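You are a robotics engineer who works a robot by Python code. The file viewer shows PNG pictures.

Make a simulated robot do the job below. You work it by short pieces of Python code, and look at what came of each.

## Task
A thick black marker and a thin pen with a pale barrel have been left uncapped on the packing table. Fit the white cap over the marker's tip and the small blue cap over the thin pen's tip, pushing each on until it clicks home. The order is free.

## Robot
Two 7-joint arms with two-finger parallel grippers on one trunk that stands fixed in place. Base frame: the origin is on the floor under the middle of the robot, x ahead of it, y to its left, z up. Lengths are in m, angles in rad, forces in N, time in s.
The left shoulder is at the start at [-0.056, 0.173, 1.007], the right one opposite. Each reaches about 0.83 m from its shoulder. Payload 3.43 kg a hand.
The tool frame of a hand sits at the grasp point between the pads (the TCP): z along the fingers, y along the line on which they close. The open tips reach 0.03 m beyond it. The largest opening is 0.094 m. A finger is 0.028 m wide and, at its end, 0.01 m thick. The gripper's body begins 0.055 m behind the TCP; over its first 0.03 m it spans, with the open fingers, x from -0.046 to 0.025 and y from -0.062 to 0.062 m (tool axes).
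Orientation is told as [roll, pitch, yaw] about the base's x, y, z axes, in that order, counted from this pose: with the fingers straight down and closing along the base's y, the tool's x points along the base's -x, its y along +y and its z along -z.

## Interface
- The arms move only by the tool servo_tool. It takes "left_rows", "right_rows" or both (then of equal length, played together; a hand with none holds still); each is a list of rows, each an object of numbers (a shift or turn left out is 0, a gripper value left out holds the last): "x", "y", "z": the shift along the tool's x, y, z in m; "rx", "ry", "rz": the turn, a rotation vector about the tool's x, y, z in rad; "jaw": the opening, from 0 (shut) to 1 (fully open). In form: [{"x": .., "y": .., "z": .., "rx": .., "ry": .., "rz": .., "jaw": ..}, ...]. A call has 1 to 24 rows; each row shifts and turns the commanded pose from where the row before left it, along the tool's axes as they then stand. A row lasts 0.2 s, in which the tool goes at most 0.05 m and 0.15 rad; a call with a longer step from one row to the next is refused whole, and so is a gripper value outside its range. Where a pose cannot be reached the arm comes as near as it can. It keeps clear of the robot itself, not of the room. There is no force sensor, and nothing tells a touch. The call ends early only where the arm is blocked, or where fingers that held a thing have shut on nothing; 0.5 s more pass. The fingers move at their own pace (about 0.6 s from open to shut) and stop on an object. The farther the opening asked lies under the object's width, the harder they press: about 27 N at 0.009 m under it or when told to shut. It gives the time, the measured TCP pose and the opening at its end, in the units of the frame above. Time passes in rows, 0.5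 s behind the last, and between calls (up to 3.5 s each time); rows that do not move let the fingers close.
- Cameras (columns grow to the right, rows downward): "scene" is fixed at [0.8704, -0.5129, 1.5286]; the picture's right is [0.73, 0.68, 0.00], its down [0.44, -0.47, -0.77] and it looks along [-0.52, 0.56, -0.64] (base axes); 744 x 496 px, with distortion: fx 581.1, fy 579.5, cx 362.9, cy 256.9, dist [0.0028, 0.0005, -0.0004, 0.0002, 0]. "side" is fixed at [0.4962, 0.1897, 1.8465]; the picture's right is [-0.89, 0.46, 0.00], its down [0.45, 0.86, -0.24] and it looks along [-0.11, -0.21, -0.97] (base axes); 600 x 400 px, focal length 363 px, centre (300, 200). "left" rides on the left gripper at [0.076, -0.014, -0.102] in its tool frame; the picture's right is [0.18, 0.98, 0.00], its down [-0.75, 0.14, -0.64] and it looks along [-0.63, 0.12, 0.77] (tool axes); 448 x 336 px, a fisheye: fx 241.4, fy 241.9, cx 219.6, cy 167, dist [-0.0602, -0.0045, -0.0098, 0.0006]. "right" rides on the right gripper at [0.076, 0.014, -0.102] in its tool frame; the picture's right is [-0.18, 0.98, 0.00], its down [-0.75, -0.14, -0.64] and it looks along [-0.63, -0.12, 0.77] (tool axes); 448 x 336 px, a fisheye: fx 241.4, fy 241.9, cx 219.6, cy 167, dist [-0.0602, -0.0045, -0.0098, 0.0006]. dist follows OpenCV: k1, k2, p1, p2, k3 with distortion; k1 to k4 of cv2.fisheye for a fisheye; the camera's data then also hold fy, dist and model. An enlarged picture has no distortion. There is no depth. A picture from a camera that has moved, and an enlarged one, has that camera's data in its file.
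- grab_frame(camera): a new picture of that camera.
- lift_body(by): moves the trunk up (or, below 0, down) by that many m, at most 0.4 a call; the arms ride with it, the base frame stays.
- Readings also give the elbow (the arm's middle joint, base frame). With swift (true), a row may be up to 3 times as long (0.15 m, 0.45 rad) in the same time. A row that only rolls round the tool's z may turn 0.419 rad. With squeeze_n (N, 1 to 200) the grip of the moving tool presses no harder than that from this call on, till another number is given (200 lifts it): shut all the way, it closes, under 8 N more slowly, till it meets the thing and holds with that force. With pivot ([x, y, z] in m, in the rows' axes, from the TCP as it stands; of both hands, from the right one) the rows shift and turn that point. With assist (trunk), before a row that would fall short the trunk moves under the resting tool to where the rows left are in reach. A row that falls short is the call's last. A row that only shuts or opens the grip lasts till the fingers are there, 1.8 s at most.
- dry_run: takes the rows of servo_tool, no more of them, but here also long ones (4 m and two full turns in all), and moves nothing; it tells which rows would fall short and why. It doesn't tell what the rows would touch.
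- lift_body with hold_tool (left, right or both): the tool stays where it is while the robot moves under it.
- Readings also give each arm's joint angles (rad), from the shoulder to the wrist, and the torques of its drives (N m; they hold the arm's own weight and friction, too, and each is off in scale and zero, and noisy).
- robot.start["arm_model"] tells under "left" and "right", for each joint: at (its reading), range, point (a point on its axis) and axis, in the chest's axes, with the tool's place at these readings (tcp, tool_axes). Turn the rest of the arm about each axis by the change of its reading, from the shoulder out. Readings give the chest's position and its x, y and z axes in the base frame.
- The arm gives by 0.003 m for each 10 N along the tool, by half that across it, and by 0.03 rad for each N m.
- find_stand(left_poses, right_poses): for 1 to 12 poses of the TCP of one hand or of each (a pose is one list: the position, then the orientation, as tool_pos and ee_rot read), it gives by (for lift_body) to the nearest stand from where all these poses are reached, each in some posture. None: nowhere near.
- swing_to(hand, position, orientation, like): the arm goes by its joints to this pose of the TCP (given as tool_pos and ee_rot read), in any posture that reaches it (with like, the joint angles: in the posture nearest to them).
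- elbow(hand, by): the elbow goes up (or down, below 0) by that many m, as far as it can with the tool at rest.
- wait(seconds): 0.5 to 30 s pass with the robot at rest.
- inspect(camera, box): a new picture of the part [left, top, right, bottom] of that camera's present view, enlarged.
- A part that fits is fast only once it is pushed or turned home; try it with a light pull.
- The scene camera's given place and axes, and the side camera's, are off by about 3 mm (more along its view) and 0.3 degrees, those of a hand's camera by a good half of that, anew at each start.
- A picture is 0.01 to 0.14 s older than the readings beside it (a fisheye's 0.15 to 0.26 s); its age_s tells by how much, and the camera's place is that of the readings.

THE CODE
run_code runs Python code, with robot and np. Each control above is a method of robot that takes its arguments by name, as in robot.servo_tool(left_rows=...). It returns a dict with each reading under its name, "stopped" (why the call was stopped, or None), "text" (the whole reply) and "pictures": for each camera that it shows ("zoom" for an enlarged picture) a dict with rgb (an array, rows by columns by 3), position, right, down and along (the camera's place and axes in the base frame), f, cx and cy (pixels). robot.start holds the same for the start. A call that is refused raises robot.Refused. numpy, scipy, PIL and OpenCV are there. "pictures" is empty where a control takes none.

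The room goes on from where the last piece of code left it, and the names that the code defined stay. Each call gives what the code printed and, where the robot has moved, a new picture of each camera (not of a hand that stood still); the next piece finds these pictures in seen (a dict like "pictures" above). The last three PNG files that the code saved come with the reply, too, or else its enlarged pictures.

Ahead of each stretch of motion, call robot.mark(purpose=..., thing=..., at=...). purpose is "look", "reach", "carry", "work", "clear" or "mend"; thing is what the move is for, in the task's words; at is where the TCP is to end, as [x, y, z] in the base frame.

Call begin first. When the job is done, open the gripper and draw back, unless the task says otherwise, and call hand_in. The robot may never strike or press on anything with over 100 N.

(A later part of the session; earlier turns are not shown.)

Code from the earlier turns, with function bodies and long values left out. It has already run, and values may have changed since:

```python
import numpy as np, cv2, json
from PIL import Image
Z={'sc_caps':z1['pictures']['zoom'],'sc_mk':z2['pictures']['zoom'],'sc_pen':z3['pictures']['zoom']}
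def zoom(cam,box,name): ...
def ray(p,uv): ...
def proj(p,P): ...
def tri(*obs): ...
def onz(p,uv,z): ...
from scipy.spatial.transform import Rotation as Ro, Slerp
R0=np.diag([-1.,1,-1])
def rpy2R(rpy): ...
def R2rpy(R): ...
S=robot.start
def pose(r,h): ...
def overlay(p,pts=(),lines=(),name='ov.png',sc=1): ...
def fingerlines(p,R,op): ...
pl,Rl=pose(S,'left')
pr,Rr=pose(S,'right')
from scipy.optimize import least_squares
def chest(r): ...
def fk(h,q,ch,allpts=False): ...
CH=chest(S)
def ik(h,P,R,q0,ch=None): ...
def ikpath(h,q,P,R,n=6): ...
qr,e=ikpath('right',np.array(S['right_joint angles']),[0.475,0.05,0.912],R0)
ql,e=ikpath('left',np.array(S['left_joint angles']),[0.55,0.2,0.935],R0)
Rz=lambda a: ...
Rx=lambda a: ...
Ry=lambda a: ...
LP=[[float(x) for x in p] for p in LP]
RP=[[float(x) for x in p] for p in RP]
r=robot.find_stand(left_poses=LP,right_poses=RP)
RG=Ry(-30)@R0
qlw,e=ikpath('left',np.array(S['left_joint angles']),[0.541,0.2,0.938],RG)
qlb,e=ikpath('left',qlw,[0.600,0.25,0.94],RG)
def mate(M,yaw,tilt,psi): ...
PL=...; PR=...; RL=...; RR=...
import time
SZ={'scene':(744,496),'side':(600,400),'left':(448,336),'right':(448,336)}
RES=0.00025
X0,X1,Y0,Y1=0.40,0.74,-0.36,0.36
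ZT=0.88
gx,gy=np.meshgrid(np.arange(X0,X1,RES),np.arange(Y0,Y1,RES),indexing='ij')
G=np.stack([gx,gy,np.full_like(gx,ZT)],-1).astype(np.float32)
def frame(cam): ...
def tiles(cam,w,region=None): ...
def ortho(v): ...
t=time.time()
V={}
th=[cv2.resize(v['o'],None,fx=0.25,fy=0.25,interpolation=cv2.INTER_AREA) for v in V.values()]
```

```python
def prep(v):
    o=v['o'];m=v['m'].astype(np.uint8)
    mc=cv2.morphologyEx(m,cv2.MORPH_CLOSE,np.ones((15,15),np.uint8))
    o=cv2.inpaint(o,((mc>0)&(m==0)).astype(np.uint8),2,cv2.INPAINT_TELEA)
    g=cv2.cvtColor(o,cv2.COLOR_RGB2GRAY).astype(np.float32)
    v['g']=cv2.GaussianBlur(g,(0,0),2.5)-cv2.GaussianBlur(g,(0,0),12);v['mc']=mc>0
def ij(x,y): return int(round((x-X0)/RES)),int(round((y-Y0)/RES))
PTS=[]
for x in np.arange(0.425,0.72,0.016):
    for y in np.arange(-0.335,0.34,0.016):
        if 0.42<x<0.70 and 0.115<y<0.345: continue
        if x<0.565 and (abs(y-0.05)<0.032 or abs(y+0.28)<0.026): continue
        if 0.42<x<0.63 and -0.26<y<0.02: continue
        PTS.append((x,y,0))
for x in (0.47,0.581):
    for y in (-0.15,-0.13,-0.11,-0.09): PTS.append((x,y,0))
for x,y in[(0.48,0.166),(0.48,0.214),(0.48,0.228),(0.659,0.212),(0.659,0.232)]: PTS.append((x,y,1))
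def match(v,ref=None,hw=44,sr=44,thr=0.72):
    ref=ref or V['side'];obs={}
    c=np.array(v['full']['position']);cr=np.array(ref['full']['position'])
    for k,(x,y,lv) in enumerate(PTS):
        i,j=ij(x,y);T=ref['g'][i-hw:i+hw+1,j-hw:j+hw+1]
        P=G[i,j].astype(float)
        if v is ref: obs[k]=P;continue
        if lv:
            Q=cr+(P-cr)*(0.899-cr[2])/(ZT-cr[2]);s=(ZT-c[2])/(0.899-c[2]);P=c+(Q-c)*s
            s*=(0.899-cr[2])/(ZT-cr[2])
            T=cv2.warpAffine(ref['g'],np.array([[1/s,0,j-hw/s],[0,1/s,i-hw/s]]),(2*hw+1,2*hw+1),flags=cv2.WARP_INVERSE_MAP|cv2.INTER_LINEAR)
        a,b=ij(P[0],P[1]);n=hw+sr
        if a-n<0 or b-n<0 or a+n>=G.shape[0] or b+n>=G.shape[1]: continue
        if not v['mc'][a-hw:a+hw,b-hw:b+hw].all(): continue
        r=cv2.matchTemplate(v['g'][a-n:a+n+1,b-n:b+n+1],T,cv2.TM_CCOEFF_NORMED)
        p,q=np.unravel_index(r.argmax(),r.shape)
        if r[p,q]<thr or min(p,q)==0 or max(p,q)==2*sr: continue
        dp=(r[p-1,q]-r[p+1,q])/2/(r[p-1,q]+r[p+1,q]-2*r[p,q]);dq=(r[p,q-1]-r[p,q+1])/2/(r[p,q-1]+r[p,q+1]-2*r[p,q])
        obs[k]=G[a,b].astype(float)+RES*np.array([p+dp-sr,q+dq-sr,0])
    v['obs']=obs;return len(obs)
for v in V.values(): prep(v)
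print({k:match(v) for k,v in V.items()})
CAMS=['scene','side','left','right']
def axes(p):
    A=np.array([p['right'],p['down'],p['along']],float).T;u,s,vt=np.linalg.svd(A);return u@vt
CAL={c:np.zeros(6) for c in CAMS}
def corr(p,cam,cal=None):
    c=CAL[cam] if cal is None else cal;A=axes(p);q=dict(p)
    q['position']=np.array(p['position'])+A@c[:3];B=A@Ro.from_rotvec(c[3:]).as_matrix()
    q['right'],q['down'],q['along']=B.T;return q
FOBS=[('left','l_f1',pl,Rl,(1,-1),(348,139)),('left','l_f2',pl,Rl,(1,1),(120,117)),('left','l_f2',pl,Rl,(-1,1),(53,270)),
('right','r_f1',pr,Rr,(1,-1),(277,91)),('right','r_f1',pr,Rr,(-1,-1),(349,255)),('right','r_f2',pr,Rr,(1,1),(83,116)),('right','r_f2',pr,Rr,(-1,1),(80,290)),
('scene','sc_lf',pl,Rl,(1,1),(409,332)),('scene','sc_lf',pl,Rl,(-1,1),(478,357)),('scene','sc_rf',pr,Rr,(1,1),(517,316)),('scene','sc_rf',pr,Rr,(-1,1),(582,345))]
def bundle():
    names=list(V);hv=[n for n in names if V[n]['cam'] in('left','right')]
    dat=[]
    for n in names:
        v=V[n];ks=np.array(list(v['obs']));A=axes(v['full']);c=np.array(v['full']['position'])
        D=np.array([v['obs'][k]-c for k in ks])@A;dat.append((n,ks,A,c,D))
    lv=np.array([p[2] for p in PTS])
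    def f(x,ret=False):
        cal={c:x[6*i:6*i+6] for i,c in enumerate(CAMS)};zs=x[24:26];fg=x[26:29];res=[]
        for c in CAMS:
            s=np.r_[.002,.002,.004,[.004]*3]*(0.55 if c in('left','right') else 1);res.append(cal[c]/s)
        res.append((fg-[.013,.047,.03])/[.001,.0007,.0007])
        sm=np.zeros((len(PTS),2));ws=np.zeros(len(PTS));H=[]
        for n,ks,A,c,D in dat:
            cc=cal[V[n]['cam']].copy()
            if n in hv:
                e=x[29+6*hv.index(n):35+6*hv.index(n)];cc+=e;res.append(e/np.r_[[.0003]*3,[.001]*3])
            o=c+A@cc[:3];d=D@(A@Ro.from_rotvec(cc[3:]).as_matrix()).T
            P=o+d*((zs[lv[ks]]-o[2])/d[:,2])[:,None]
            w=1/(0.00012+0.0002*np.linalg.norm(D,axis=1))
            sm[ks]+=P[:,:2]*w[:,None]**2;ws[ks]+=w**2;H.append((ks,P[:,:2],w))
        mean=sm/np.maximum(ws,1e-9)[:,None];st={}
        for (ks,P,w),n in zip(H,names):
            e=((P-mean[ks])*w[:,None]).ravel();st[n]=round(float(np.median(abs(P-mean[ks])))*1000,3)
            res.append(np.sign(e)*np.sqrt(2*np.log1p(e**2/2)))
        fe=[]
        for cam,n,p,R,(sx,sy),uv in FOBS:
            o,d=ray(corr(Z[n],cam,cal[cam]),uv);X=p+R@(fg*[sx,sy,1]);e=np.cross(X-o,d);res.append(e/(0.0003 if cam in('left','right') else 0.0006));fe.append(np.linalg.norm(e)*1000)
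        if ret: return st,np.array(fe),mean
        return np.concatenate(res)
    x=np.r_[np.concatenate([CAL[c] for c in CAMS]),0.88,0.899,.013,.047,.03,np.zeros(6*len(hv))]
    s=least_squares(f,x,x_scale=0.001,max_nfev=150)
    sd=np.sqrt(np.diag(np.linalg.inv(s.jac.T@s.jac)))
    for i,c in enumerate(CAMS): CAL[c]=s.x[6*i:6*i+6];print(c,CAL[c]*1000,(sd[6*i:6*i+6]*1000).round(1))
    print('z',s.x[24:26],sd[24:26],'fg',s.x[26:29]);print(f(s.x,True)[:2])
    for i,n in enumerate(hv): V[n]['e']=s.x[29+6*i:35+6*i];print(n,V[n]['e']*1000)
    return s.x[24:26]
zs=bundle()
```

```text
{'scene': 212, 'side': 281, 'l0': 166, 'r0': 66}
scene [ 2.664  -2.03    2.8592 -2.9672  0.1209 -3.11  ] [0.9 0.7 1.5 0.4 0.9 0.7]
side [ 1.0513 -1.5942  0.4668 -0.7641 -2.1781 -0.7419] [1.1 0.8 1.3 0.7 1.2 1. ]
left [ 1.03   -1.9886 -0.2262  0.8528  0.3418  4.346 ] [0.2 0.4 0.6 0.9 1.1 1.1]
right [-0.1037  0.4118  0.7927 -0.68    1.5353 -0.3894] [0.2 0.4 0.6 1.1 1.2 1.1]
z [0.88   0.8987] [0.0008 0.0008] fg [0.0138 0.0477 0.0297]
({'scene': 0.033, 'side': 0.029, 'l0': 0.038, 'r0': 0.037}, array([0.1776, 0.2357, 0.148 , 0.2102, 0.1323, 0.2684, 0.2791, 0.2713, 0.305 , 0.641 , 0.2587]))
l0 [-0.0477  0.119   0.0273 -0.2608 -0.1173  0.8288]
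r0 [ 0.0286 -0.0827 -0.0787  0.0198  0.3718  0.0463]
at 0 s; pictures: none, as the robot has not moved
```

```python
def C(n):
    pre=n.split('_')[0]
    cam={'sc':'scene','sd':'side','l':'left','r':'right'}[pre]
    e=V['l0']['e'] if n in('l_caps','l_mk','l_pen') else 0
    return corr(Z[n],cam,CAL[cam]+e)
F={}
for n,obs in {
 'wtop':[('sc_caps',(213.5,208)),('sd_caps',(286,156)),('l_caps',(169.5,193))],
 'btop':[('sc_caps',(517,203)),('sd_caps',(205.5,350.5)),('l_caps',(271,335))],
 'mk tip':[('sc_mk',(526,348)),('sd_mk',(163,273)),('l_mk',(250,385))],
 'mk back':[('sc_mk',(174,139)),('sd_mk',(419,141.5)),('l_mk',(243,128))],
 'mk sh':[('sc_mk',(457,307)),('sd_mk',(212.5,247.5))],
 'pen tip':[('sc_pen',(537,438)),('sd_pen',(183,267)),('l_pen',(269,317))],
 'pen sh':[('sc_pen',(449,357)),('sd_pen',(239,241))],
 'pen back':[('sc_pen',(172,102)),('sd_pen',(429,152)),('l_pen',(198,198))]}.items():
    F[n],e=tri(*[(C(a),b) for a,b in obs]);print(n,F[n],e)
def revlines(p,O,a,prof,circ=True):
    a=np.array(a,float);a/=np.linalg.norm(a);O=np.array(O)
    n=np.cross(a,O-p['position']);n/=np.linalg.norm(n);m=np.cross(a,n);L=[]
    for (s0,r0),(s1,r1) in zip(prof[:-1],prof[1:]):
        for sg in(-1,1): L.append((O+a*s0+sg*n*r0,O+a*s1+sg*n*r1))
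    if circ:
      for s,r in prof:
        c=[O+a*s+r*(n*np.cos(t)+m*np.sin(t)) for t in np.linspace(0,2*np.pi,25)];L+=list(zip(c[:-1],c[1:]))
    return L
PROF={'mk':[(-0.090,.0083),(0,.0083),(0,.0064),(.010,.0064),(.0175,.003),(.0175,.0024),(.024,.001)],
'pen':[(-0.090,.0043),(0,.0043),(0,.0029),(.016,.0029),(.026,.0008)],
'w':[(0,.0085),(.03,.0085)],'b':[(0,.0048),(.032,.0048),(.036,.003)]}
def show(p,objs,sc=2,pad=25,circ=True):
    L=sum([revlines(p,O,a,PROF[k],circ) for k,O,a in objs],[])
    im=overlay(p,lines=L,name=None,sc=sc);uv=np.array([proj(p,l[0]) for l in L]+[proj(p,l[1]) for l in L])*sc
    lo=np.maximum(uv.min(0)-pad,0).astype(int);hi=(uv.max(0)+pad).astype(int);return im[lo[1]:hi[1],lo[0]:hi[0]]
def hcat(ims,name):
    H=max(i.shape[0] for i in ims);o=np.hstack([np.pad(i,((0,H-i.shape[0]),(0,4),(0,0))) for i in ims])
    if name: Image.fromarray(o.astype(np.uint8)).save(name)
    return o
ex=np.array([1.,0,0]);ez=np.array([0,0,1.])
hcat([show(C(n),[('mk',F['mk sh'],F['mk tip']-F['mk back'])]) for n in('sc_mk','sd_mk','l_mk')],'a.png')
hcat([show(C(n),[('pen',F['pen sh'],F['pen tip']-F['pen back'])]) for n in('sc_pen','sd_pen','l_pen')],'b.png')
hcat([show(C(n),[(k,np.r_[F[k+'top'][:2],zs[1]],ez)],sc=3) for k in 'wb' for n in('sc_caps','sd_caps','l_caps')],'c.png')
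```

```text
wtop [0.5498 0.2    0.9268] [0.3, 0.0, 0.3]
btop [0.6095 0.2499 0.9319] [0.5, 0.2, 0.5]
mk tip [0.5442 0.05   0.8886] [0.3, 0.3, 0.2]
mk back [0.4304 0.0498 0.8883] [0.1, 0.3, 0.2]
mk sh [0.5228 0.05   0.8885] [0.4, 0.4]
pen tip [ 0.5474 -0.2798  0.8831] [0.3, 0.5, 0.4]
pen sh [ 0.5215 -0.2798  0.8838] [0.0, 0.0]
pen back [ 0.4321 -0.2796  0.8841] [0.5, 0.4, 0.3]
at 0 s; pictures: a.png, b.png, c.png
```

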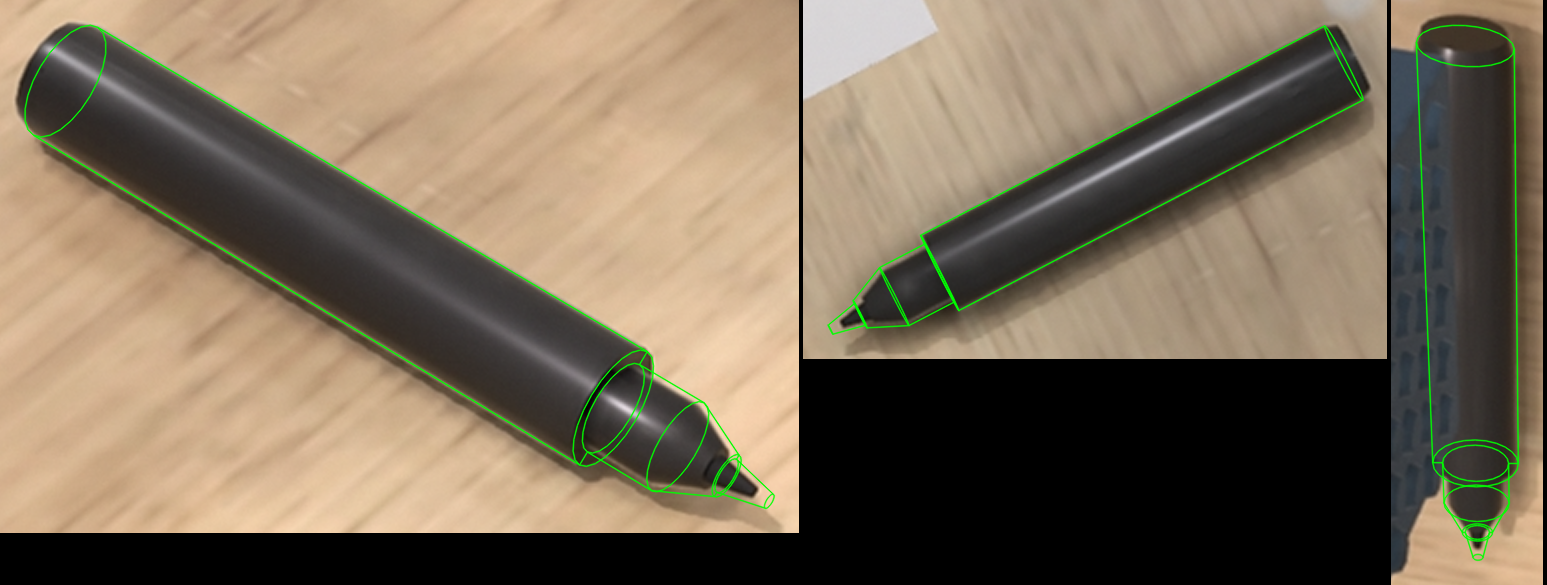

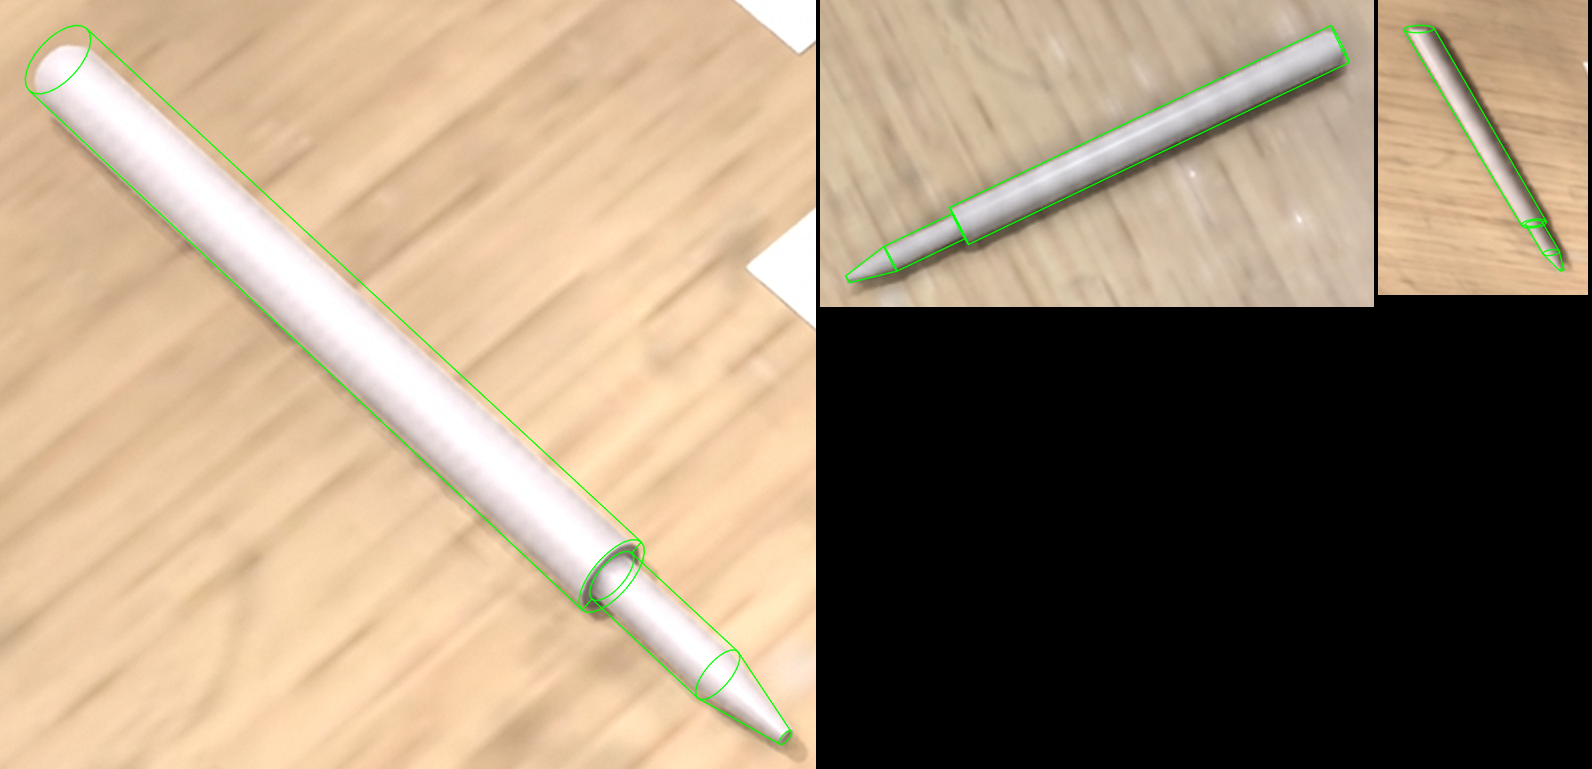

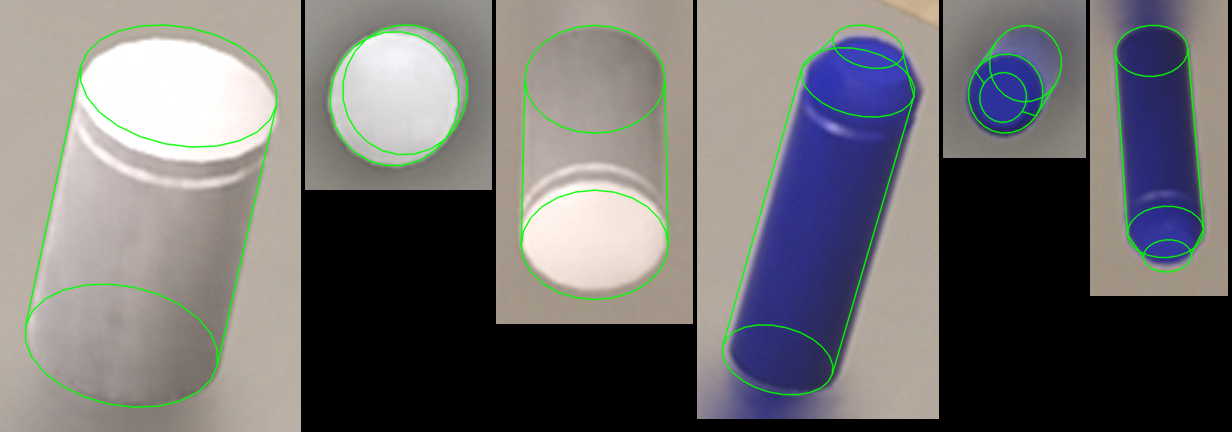

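```python
PROF={'mk':[(-0.0915,.0083),(0,.0083),(0,.0060),(.0095,.0060),(.016,.0026),(.016,.002),(.0215,.0008)],
'pen':[(-0.089,.0041),(0,.0041),(0,.0028),(.016,.0028),(.026,.0008)],
'w':[(0,.0084),(.0283,.0084)],'b':[(0,.0047),(.031,.0047),(.034,.0028)]}
CMD={h:pose(S,h) for h in('left','right')};LAST=S
def ease(n):
    t=np.linspace(0,1,n+1)[1:];return 0.25*t+0.75*(3*t**2-2*t**3)
def seg(A,B,n,via=None,rot=(0,1),lin=False):
    sl=Slerp([0,1],Ro.from_matrix([A[1],B[1]]));out=[];a=np.array(A[0]);b=np.array(B[0])
    ts=np.linspace(0,1,n+1)[1:] if lin else ease(n)
    cp=np.array([a]+[np.array(v) for v in (via or [])]+[b]);from math import comb
    u=np.linspace(0,1,400);k=len(cp)-1
    cur=sum(comb(k,i)*(u**i*(1-u)**(k-i))[:,None]*cp[i] for i in range(k+1))
    s=np.r_[0,np.cumsum(np.linalg.norm(np.diff(cur,axis=0),axis=1)+1e-12)];s/=s[-1]
    for t in ts:
        out.append((np.array([np.interp(t,s,cur[:,i]) for i in range(3)]),sl(np.clip((t-rot[0])/(rot[1]-rot[0]),0,1)).as_matrix()))
    return out
def mkrows(h,poses,jaw=None):
    p,R=CMD[h];rows=[]
    for i,(P,Q) in enumerate(poses):
        d=R.T@(P-p);w=Ro.from_matrix(R.T@Q).as_rotvec()
        r=dict(zip(('x','y','z','rx','ry','rz'),map(float,np.r_[d,w])))
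        if jaw and i in jaw: r['jaw']=float(jaw[i])
        rows.append(r);p,R=P,Q
    return rows
def status(r=None):
    r=r or LAST
    print('t',r['clock'],'stopped',r['stopped'])
    for h in('left','right'):
        p,R=pose(r,h);print(h,p,'err mm',((p-CMD[h][0])*1000).round(2),'mrad',(Ro.from_matrix(R@CMD[h][1].T).as_rotvec()*1000).round(1),'open',r[h+'_opening'],'tq',r[h+'_joint torques'])
def go(left=None,right=None,lj=None,rj=None,dry=False,**kw):
    global LAST
    a={}
    if left: a['left_rows']=mkrows('left',left,lj)
    if right: a['right_rows']=mkrows('right',right,rj)
    if dry:
        for k,rows in a.items(): print(k,len(rows),max(np.linalg.norm([r['x'],r['y'],r['z']]) for r in rows),max(np.linalg.norm([r['rx'],r['ry'],r['rz']]) for r in rows))
        t=robot.dry_run(**a)['text'];print(t);return t
    LAST=robot.servo_tool(**a,**kw)
    if left: CMD['left']=left[-1]
    if right: CMD['right']=right[-1]
    status()
    if LAST['stopped']: print(LAST['text'])
    return LAST
fl=lambda P:[round(float(x),4) for x in P]
GW=np.array([0.550,0.200,0.8987+0.023])-RG[:,2]*0.018
GM=np.array([0.484,0.050,0.88+0.030+0.002])
Lp=seg(CMD['left'],(GW+[-0.005,0,0.04],RG),13);Rp=seg(CMD['right'],(GM+[0,0,0.04],R0),13)
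go(Lp+[(GW,RG)],Rp+[(GM,R0)],{4:0.45},{4:0.45},dry=True)
```

```text
left_rows 14 0.040311288741492785 0.05518576824364372
right_rows 14 0.040000000000000036 0.00014933888922858082
every row is in reach
at 0 s; pictures: scene, side
```

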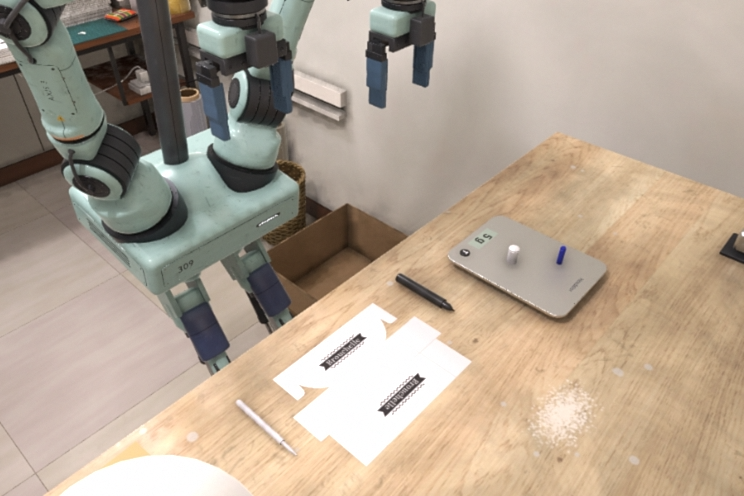

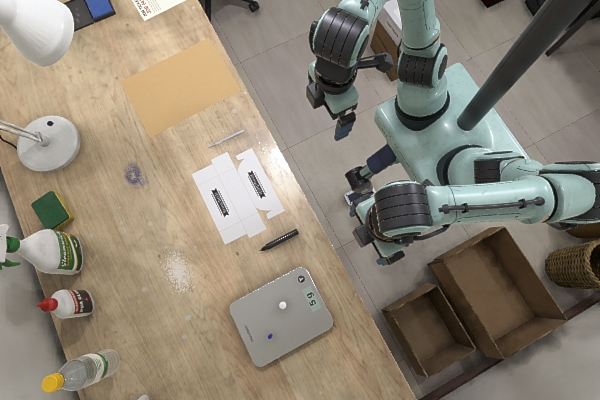

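```python
robot.mark(purpose="reach",thing="black marker (right hand) and white cap (left hand)",at=fl(GM))
go(Lp,Rp,{4:0.45},{4:0.45})
print(LAST['text'])
```

```text
t 3.2 stopped None
left [0.5374 0.2004 0.9798] err mm [1.4  0.4  2.51] mrad [2.6 2.6 1.5] open 0.0425 tq [-6.87, -19.74, 2.19, -5.97, -0.12, -0.38, -0.04]
right [0.483  0.0505 0.9502] err mm [-1.   0.5 -1.8] mrad [ 1.  1. -0.] open 0.0425 tq [-6.65, -16.46, 1.92, -6.08, 0.06, 0.07, -0.08]
clock: 3.2
left_tool_pos: [0.5374, 0.2004, 0.9798]
left_ee_rot: [0.003, -0.521, 0.0]
left_opening: 0.0425
left_joint angles: [-0.15, 0.456, -0.066, 1.438, -0.524, 0.653, 0.302]
left_joint torques: [-6.87, -19.74, 2.19, -5.97, -0.12, -0.38, -0.04]
left_elbow: [0.1518, 0.2436, 1.2466]
right_tool_pos: [0.483, 0.0505, 0.9502]
right_ee_rot: [0.001, 0.001, 0.0]
right_opening: 0.0425
right_joint angles: [-0.503, 0.988, 0.017, 0.756, -0.387, 1.456, 0.545]
right_joint torques: [-6.65, -16.46, 1.92, -6.08, 0.06, 0.07, -0.08]
right_elbow: [0.2205, -0.0917, 1.1567]
left joints allow a turn about the tool's z of: [3.665, -3.665]
right joints allow a turn about the tool's z of: [2.618, -3.665]
trunk travel left (down, up): [-0.284, 0.052]
chest position: [-0.0859, -0.0, 1.0122]
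chest axes: [[0.9902, 0.0, -0.1396], [0.0, 1.0, 0.0001], [0.1396, -0.0001, 0.9902]]
at 3 s; pictures: scene, right, left, side
```

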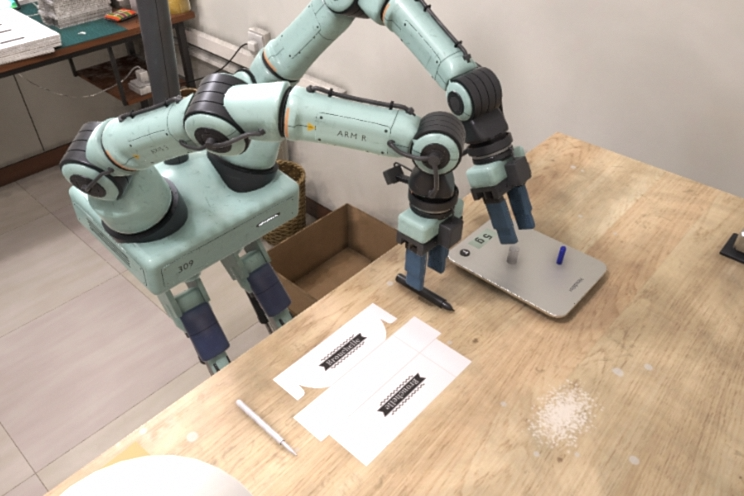

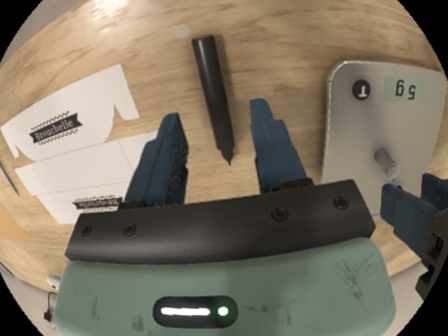

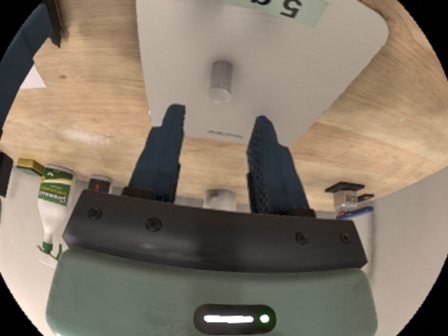

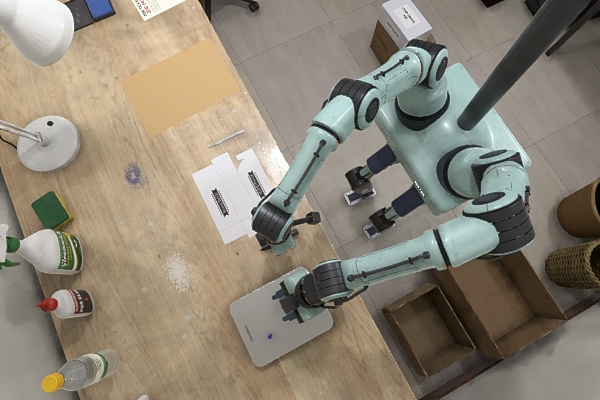

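```python
def look(cam,P,w=None):
    p=corr(frame(cam),cam);u,v=proj(p,np.array(P,float));W,H=SZ[cam]
    w=w or {'scene':124,'side':100}.get(cam,75);h=w if cam in('left','right') else w*2/3
    l=int(np.clip(u-w/2,0,W-w));t=int(np.clip(v-h/2,0,H-h))
    return corr(robot.inspect(camera=cam,box=[l,t,int(l+w),int(t+h)])['pictures']['zoom'],cam)
MK=(np.array([0.5228,0.05,0.8883]),ex);WC=(np.array([0.55,0.2,0.8987]),ez)
a=look('right',[0.48,0.05,0.888],140);b=look('left',WC[0]+[0,0,0.014]);c=look('right',WC[0]+[0,0,0.014])
hcat([show(a,[('mk',*MK)]),show(b,[('w',*WC)],sc=3),show(c,[('w',*WC)],sc=3)],'a.png')
d=look('scene',LAST['right_tool_pos']);e=look('scene',LAST['left_tool_pos'])
hcat([overlay(d,lines=fingerlines(*pose(LAST,'right'),.0425+.0014),name=None),overlay(e,lines=fingerlines(*pose(LAST,'left'),.0425+.0014),name=None)],'b.png')
for h in('left','right'):
    for r,p in((S,S['pictures'][h]),(LAST,seen[h])):
        P,R=pose(r,h);print(h,R.T@(p['position']-P),R.T@p['along'],R.T@p['right'])
```

```text
left [ 0.0761 -0.0147 -0.1029] [-0.6312  0.1198  0.7662] [0.1864 0.9825 0.0001]
left [ 0.077  -0.0128 -0.1014] [-0.6304  0.1163  0.7675] [0.1822 0.9832 0.0009]
right [ 0.0758  0.0149 -0.1025] [-0.6309 -0.1161  0.767 ] [-0.1835  0.983  -0.0021]
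right [ 0.0772  0.0146 -0.1033] [-0.6307 -0.1178  0.7671] [-0.1847  0.9828 -0.001 ]
at 3 s; pictures: a.png, b.png
```

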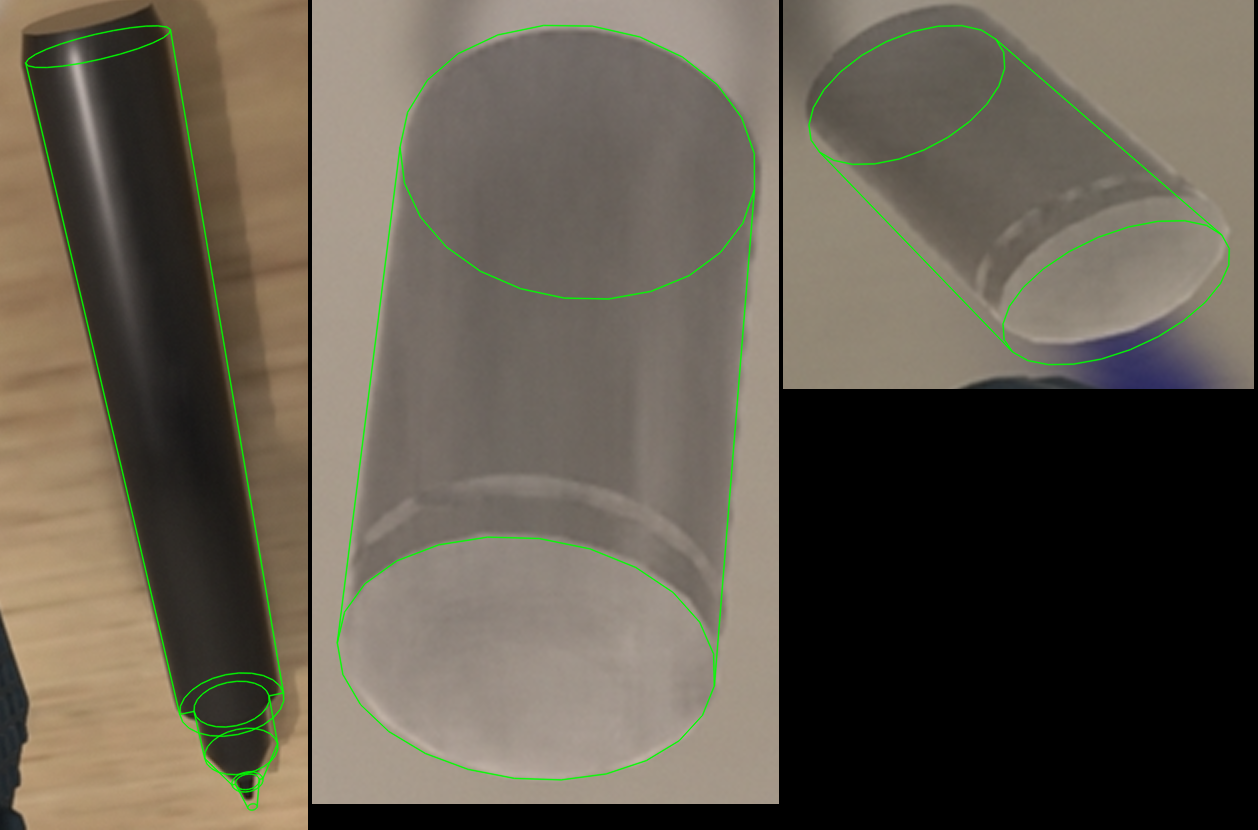

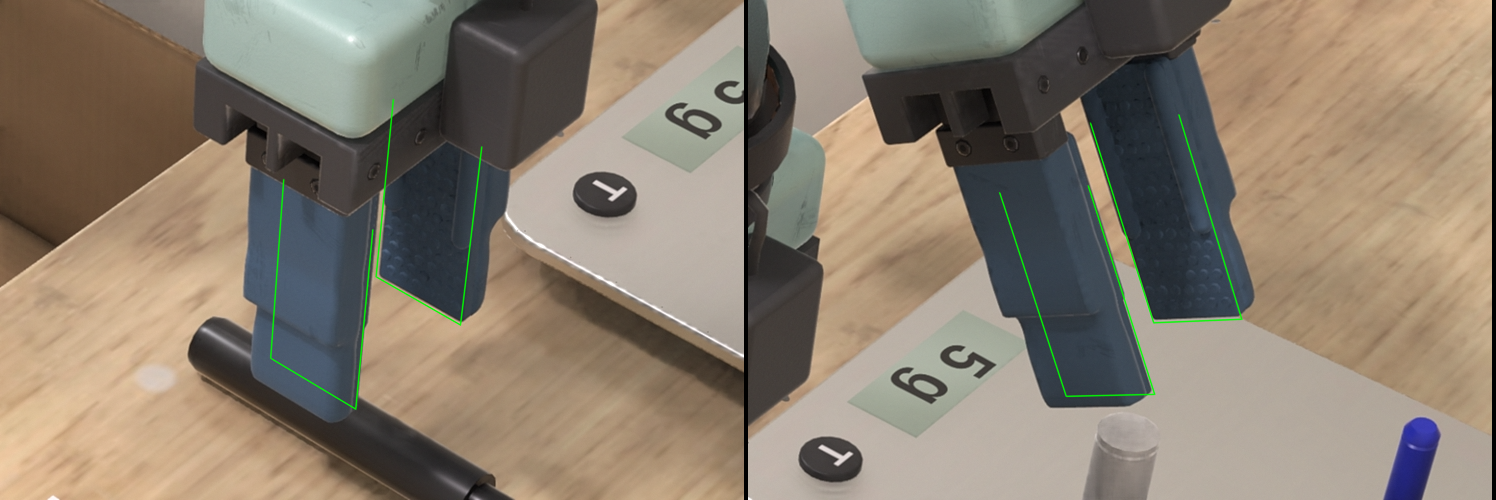

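```python
def sync(*hs):
    for h in hs: CMD[h]=pose(LAST,h)
sync('left','right')
CMD['left']=(CMD['left'][0]-[0,0.0003,0],CMD['left'][1]);CMD['right']=(CMD['right'][0]-[0,0.0003,0],R0)
Lp=seg(CMD['left'],(GW,RG),4);Rp=seg(CMD['right'],(GM+[0,0,0.0003],R0),4)
Lp+=[Lp[-1]]*3;Rp+=[Rp[-1]]*3
robot.mark(purpose="reach",thing="black marker (right hand) and white cap (left hand)",at=fl(GM))
go(Lp,Rp,{6:0},{6:0})
```

```text
t 5.2 stopped None
left [0.5422 0.2013 0.9334] err mm [ 1.2   1.3  -3.89] mrad [-5.2 -2.4  1. ] open 0.0162 tq [-7.15, -20.5, 2.53, -6.04, -0.04, -0.25, -0.1]
right [0.4831 0.0502 0.9124] err mm [-0.9  0.2  0.1] mrad [ 1.  1. -0.] open 0.0158 tq [-6.66, -16.37, 2.14, -6.02, -0.01, 0.03, -0.05]
at 5 s; pictures: scene, right, left, side
```

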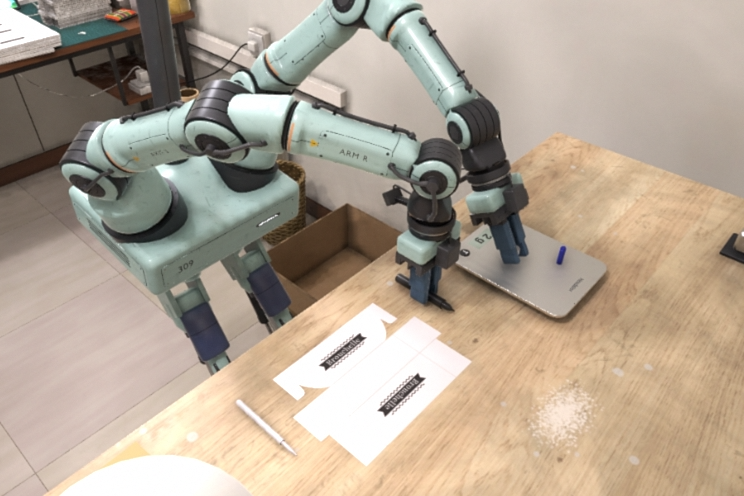

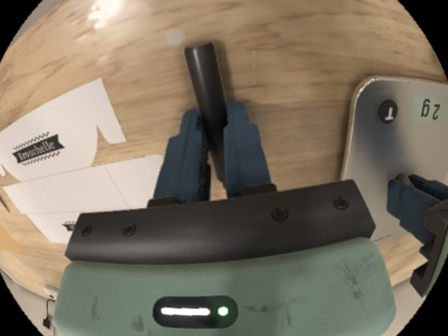

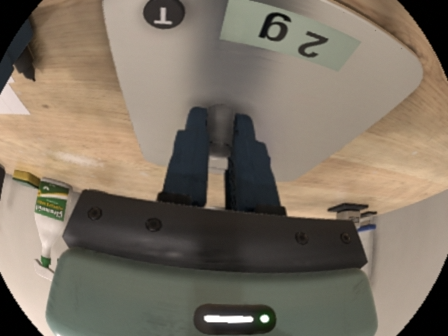

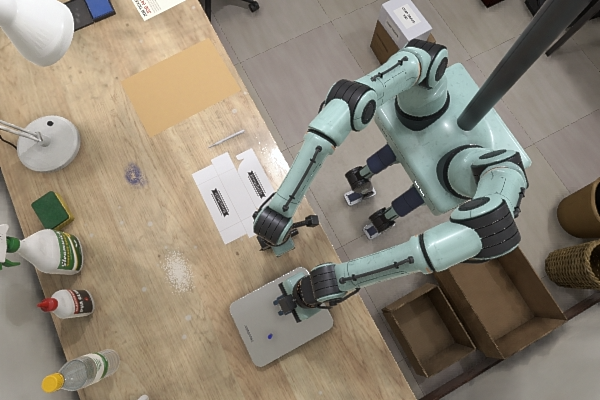

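```python
a=look('right',[0.475,0.05,0.888],150);b=look('left',WC[0]+[0,0,0.014]);c=look('right',WC[0]+[0,0,0.014])
hcat([show(a,[('mk',*MK)]),show(b,[('w',*WC)],sc=2,pad=60),show(c,[('w',*WC)],sc=3,pad=60)],'a.png')
d=look('scene',LAST['right_tool_pos']);e=look('scene',LAST['left_tool_pos'])
hcat([overlay(d,lines=fingerlines(*pose(LAST,'right'),.0158+.0014)+revlines(d,*MK,PROF['mk']),name=None),overlay(e,lines=fingerlines(*pose(LAST,'left'),.0162+.0014)+revlines(e,*WC,PROF['w']),name=None)],'b.png')
for h in('left','right'):
    P,R=pose(LAST,h);p=seen[h];print(h,R.T@(p['position']-P),R.T@p['along'],R.T@p['right'],fk(h,LAST[h+'_joint angles'],chest(LAST))[0])
print(fk('left',[-0.15, 0.456, -0.066, 1.438, -0.524, 0.653, 0.302],CH)[0],fk('right',[-0.503, 0.988, 0.017, 0.756, -0.387, 1.456, 0.545],CH)[0])
print(LAST['text'])
```

```text
left [ 0.076  -0.0159 -0.1025] [-0.6298  0.1181  0.7678] [0.1844 0.9829 0.0001] [0.5419 0.2004 0.9338]
right [ 0.0754  0.015  -0.1025] [-0.63   -0.1184  0.7676] [-0.184   0.9829  0.0005] [0.4841 0.0489 0.9132]
[0.5362 0.2015 0.98  ] [0.4828 0.0515 0.9509]
clock: 5.2
left_tool_pos: [0.5422, 0.2013, 0.9334]
left_ee_rot: [-0.006, -0.526, 0.004]
left_opening: 0.0162
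left_joint angles: [-0.131, 0.524, -0.091, 1.475, -0.541, 0.536, 0.33]
left_joint torques: [-7.15, -20.5, 2.53, -6.04, -0.04, -0.25, -0.1]
left_elbow: [0.1656, 0.2425, 1.232]
right_tool_pos: [0.4831, 0.0502, 0.9124]
right_ee_rot: [0.001, 0.001, 0.0]
right_opening: 0.0158
right_joint angles: [-0.478, 1.002, 0.01, 0.843, -0.391, 1.353, 0.555]
right_joint torques: [-6.66, -16.37, 2.14, -6.02, -0.01, 0.03, -0.05]
right_elbow: [0.2254, -0.0986, 1.1503]
left joints allow a turn about the tool's z of: [3.665, -3.84]
right joints allow a turn about the tool's z of: [2.618, -3.665]
trunk travel left (down, up): [-0.284, 0.052]
chest position: [-0.0858, 0.0001, 1.0122]
chest axes: [[0.9902, 0.0, -0.1398], [0.0, 1.0, 0.0], [0.1398, 0.0, 0.9902]]
at 5 s; pictures: a.png, b.png
```

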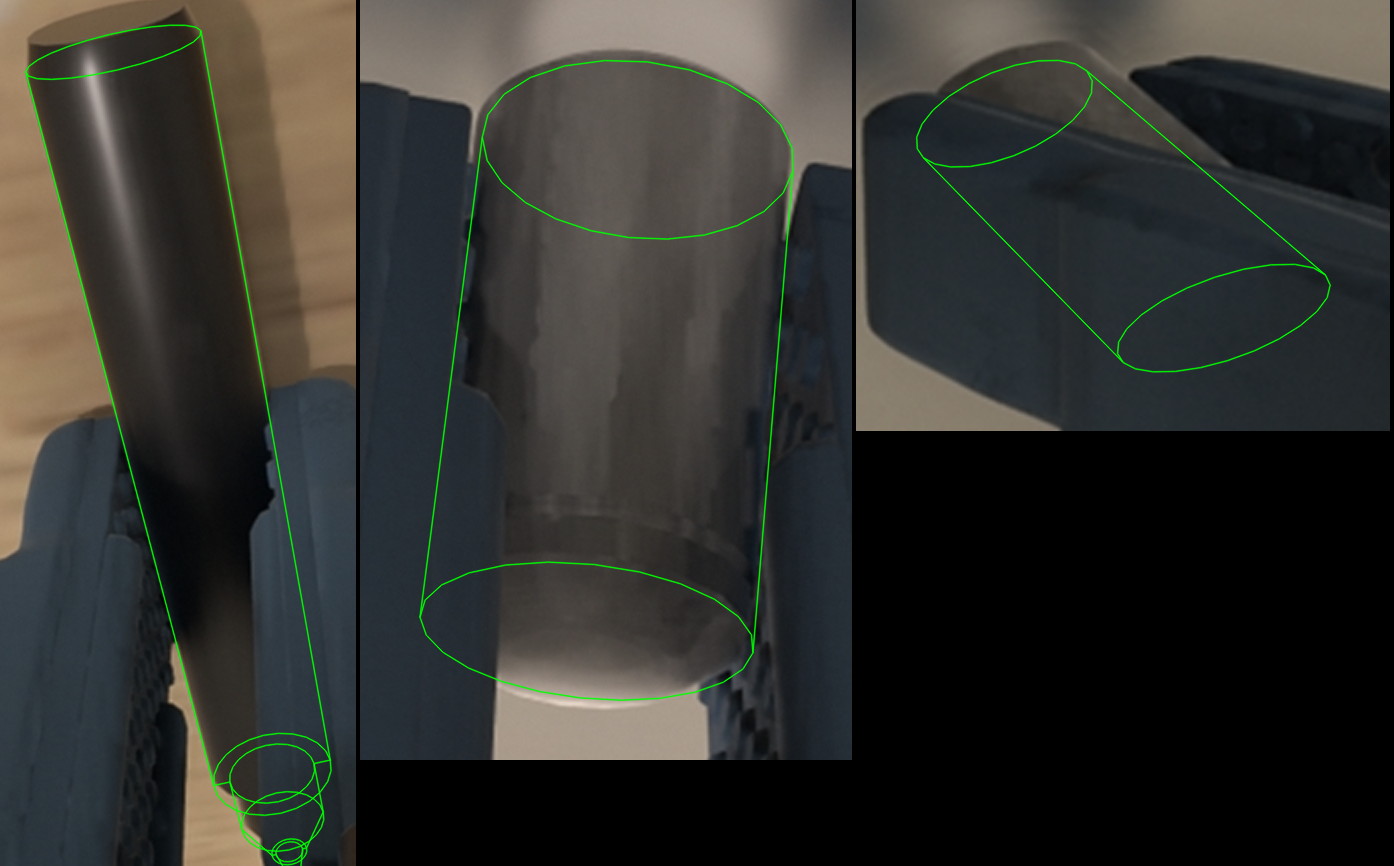

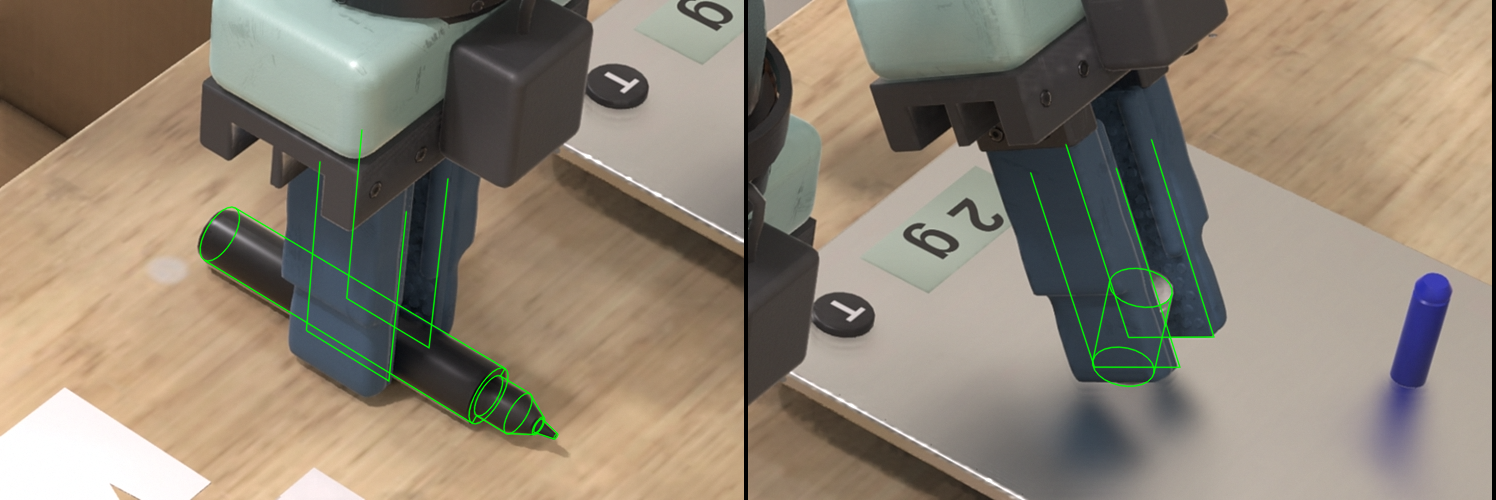

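```python
def inhand(h,O,a):
    P,R=pose(LAST,h);o=R.T@(O-P);d=R.T@a;o[1]=0;d[1]=0;return o,d/np.linalg.norm(d)
IH={'left':inhand('left',*WC),'right':inhand('right',*MK)};print(IH)
def mate2(M,gap,yaw=65,tilt=20,psi=-25):
    RR=Rz(yaw)@Ry(-tilt)@R0; a=RR@IH['right'][1]
    PR=M-RR@IH['right'][0]
    ax=np.cross([0,0,1],a);RL=Ro.from_rotvec(ax/np.linalg.norm(ax)*np.arccos(a[2])).as_matrix()@Rz(psi)@RG
    RL=Ro.from_rotvec(np.cross(RL@IH['left'][1],a)).as_matrix()@RL
    PL=M+a*gap-RL@IH['left'][0]
    return (PR,RR),(PL,RL),a
M=np.array([0.48,0.045,1.01])
TR,TL,AX=mate2(M,0.034);print(TR[0],TL[0],AX)
CMD['left']=(CMD['left'][0]+[0,0,-0.0025],CMD['left'][1])
Lp=seg(CMD['left'],TL,17,via=[CMD['left'][0]+[0,0,0.09],TL[0]+AX*0.05],rot=(0.12,0.95))
Rp=seg(CMD['right'],TR,15,via=[CMD['right'][0]+[0,0,0.06]],rot=(0.15,1));Rp+=[Rp[-1]]*2
for (pl_,rl_),(pr_,rr_) in zip(Lp,Rp):
    tip=pr_+rr_@(IH['right'][0]+IH['right'][1]*0.0215);back=pr_+rr_@(IH['right'][0]-IH['right'][1]*0.092)
    print(tip,back[2].round(3),pl_+rl_@IH['left'][0],min((pl_+rl_@np.array(c))[2] for c in[(.025,.062,-.055),(.1,-.014,-.1),(.025,-.062,-.055)]).round(3))
go(Lp+[(TL[0]-AX*0.045,TL[1])],Rp+[Rp[-1]],dry=True)
```

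```text
{'left': (array([0.0107, 0.    , 0.0339]), array([-0.5021,  0.    , -0.8648])), 'right': (array([-0.0397,  0.    ,  0.0241]), array([-1.   ,  0.   , -0.001]))}
[0.4607 0.0037 1.019 ] [0.5002 0.1068 1.0336] [0.397  0.8513 0.343 ]
[0.5452 0.05   0.8915] 0.891 [0.5487 0.2    0.9039] 0.974
[0.5451 0.0498 0.8968] 0.897 [0.5486 0.1998 0.91  ] 0.98
[0.5448 0.0492 0.9039] 0.904 [0.5484 0.1993 0.9182] 0.988
[0.5445 0.0522 0.9135] 0.911 [0.5474 0.1958 0.928 ] 0.994
[0.5434 0.0572 0.9249] 0.919 [0.5458 0.1903 0.9393] 1.0
[0.5409 0.0617 0.9372] 0.928 [0.5434 0.1834 0.9519] 1.006
[0.537  0.0654 0.9499] 0.936 [0.5402 0.1749 0.9653] 1.01
[0.5317 0.0681 0.9624] 0.944 [0.5361 0.1647 0.9788] 1.014
[0.5252 0.0695 0.9743] 0.952 [0.5312 0.1528 0.9914] 1.016
[0.5179 0.0698 0.9853] 0.958 [0.5254 0.1398 1.0024] 1.016
[0.5103 0.0691 0.995 ] 0.964 [0.5192 0.1262 1.0111] 1.014
[0.503  0.0677 1.0032] 0.97 [0.5129 0.113  1.0173] 1.009
[0.4966 0.066  1.0098] 0.974 [0.5071 0.101  1.0212] 1.003
[0.4916 0.0644 1.0146] 0.977 [0.5019 0.0908 1.0233] 0.997
[0.4885 0.0633 1.0174] 0.978 [0.4976 0.0827 1.0241] 0.991
[0.4885 0.0633 1.0174] 0.978 [0.495  0.0772 1.0229] 0.989
[0.4885 0.0633 1.0174] 0.978 [0.4935 0.0739 1.0217] 0.987
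left_rows 18 0.04500000000000001 0.1252451287801328
right_rows 18 0.011202999750011568 0.1272408477238142
every row is in reach
at 5 s; pictures: scene, side
```

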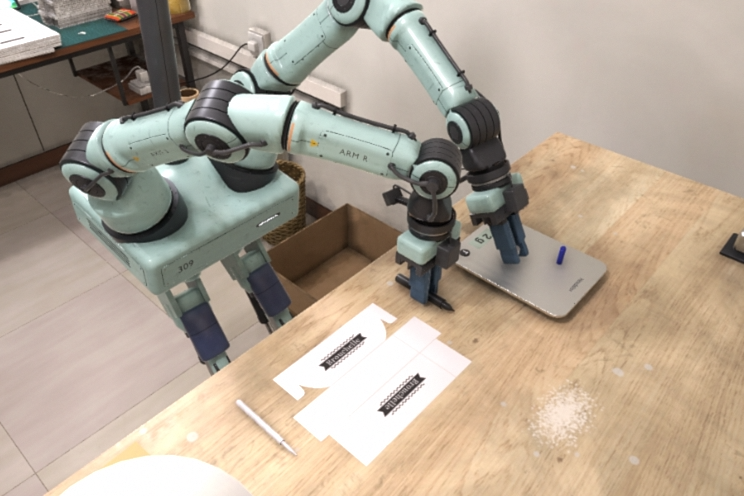

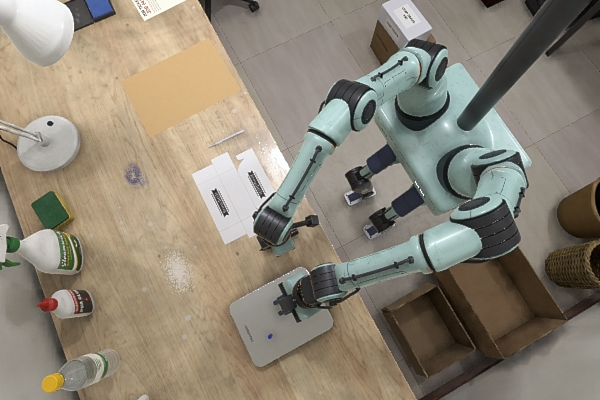

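```python
robot.mark(purpose="carry",thing="white cap to the marker's tip",at=fl(TL[0]))
go(Lp,Rp)
def held(h):
    P,R=pose(LAST,h);return P+R@IH[h][0],R@IH[h][1]
def views(P):
    return {c:look(c,P,{'left':150,'right':90}.get(c)) for c in CAMS}
def both(W,objs,cams=('scene','side','left'),name='a.png',sc=2,pad=70):
    rows=[]
    for draw in (False,True):
        ims=[]
        for c in cams:
            p=W[c];s=sc*(1.5 if c=='side' else 1)
            L=sum([revlines(p,O,a,PROF[k]) for k,O,a in objs],[])
            im=overlay(p,lines=L if draw else [],name=None,sc=s)
            u,v=(proj(p,(objs[0][1]+objs[1][1])/2+objs[1][2]*0.005)*s).astype(int)
            ims.append(im[max(v-280,0):v+280,max(u-270,0):u+270])
        rows.append(hcat(ims,None))
    Image.fromarray(np.vstack(rows)).save(name)
W=views(M+AX*0.02)
both(W,[('mk',*held('right')),('w',*held('left'))])
```

```text
t 9.0 stopped None
left [0.4975 0.1067 1.0337] err mm [-2.71 -0.09  0.14] mrad [-4.1  1.8 -1.6] open 0.0162 tq [-6.56, -24.11, 5.15, -4.05, 1.06, 0.23, -0.09]
right [0.4607 0.0056 1.0207] err mm [-0.05  1.89  1.68] mrad [-4.2  3.  -1.1] open 0.0158 tq [-5.53, -13.73, 3.87, -5.78, 0.14, -0.37, 0.02]
at 9 s; pictures: scene, right, left, side, a.png
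```

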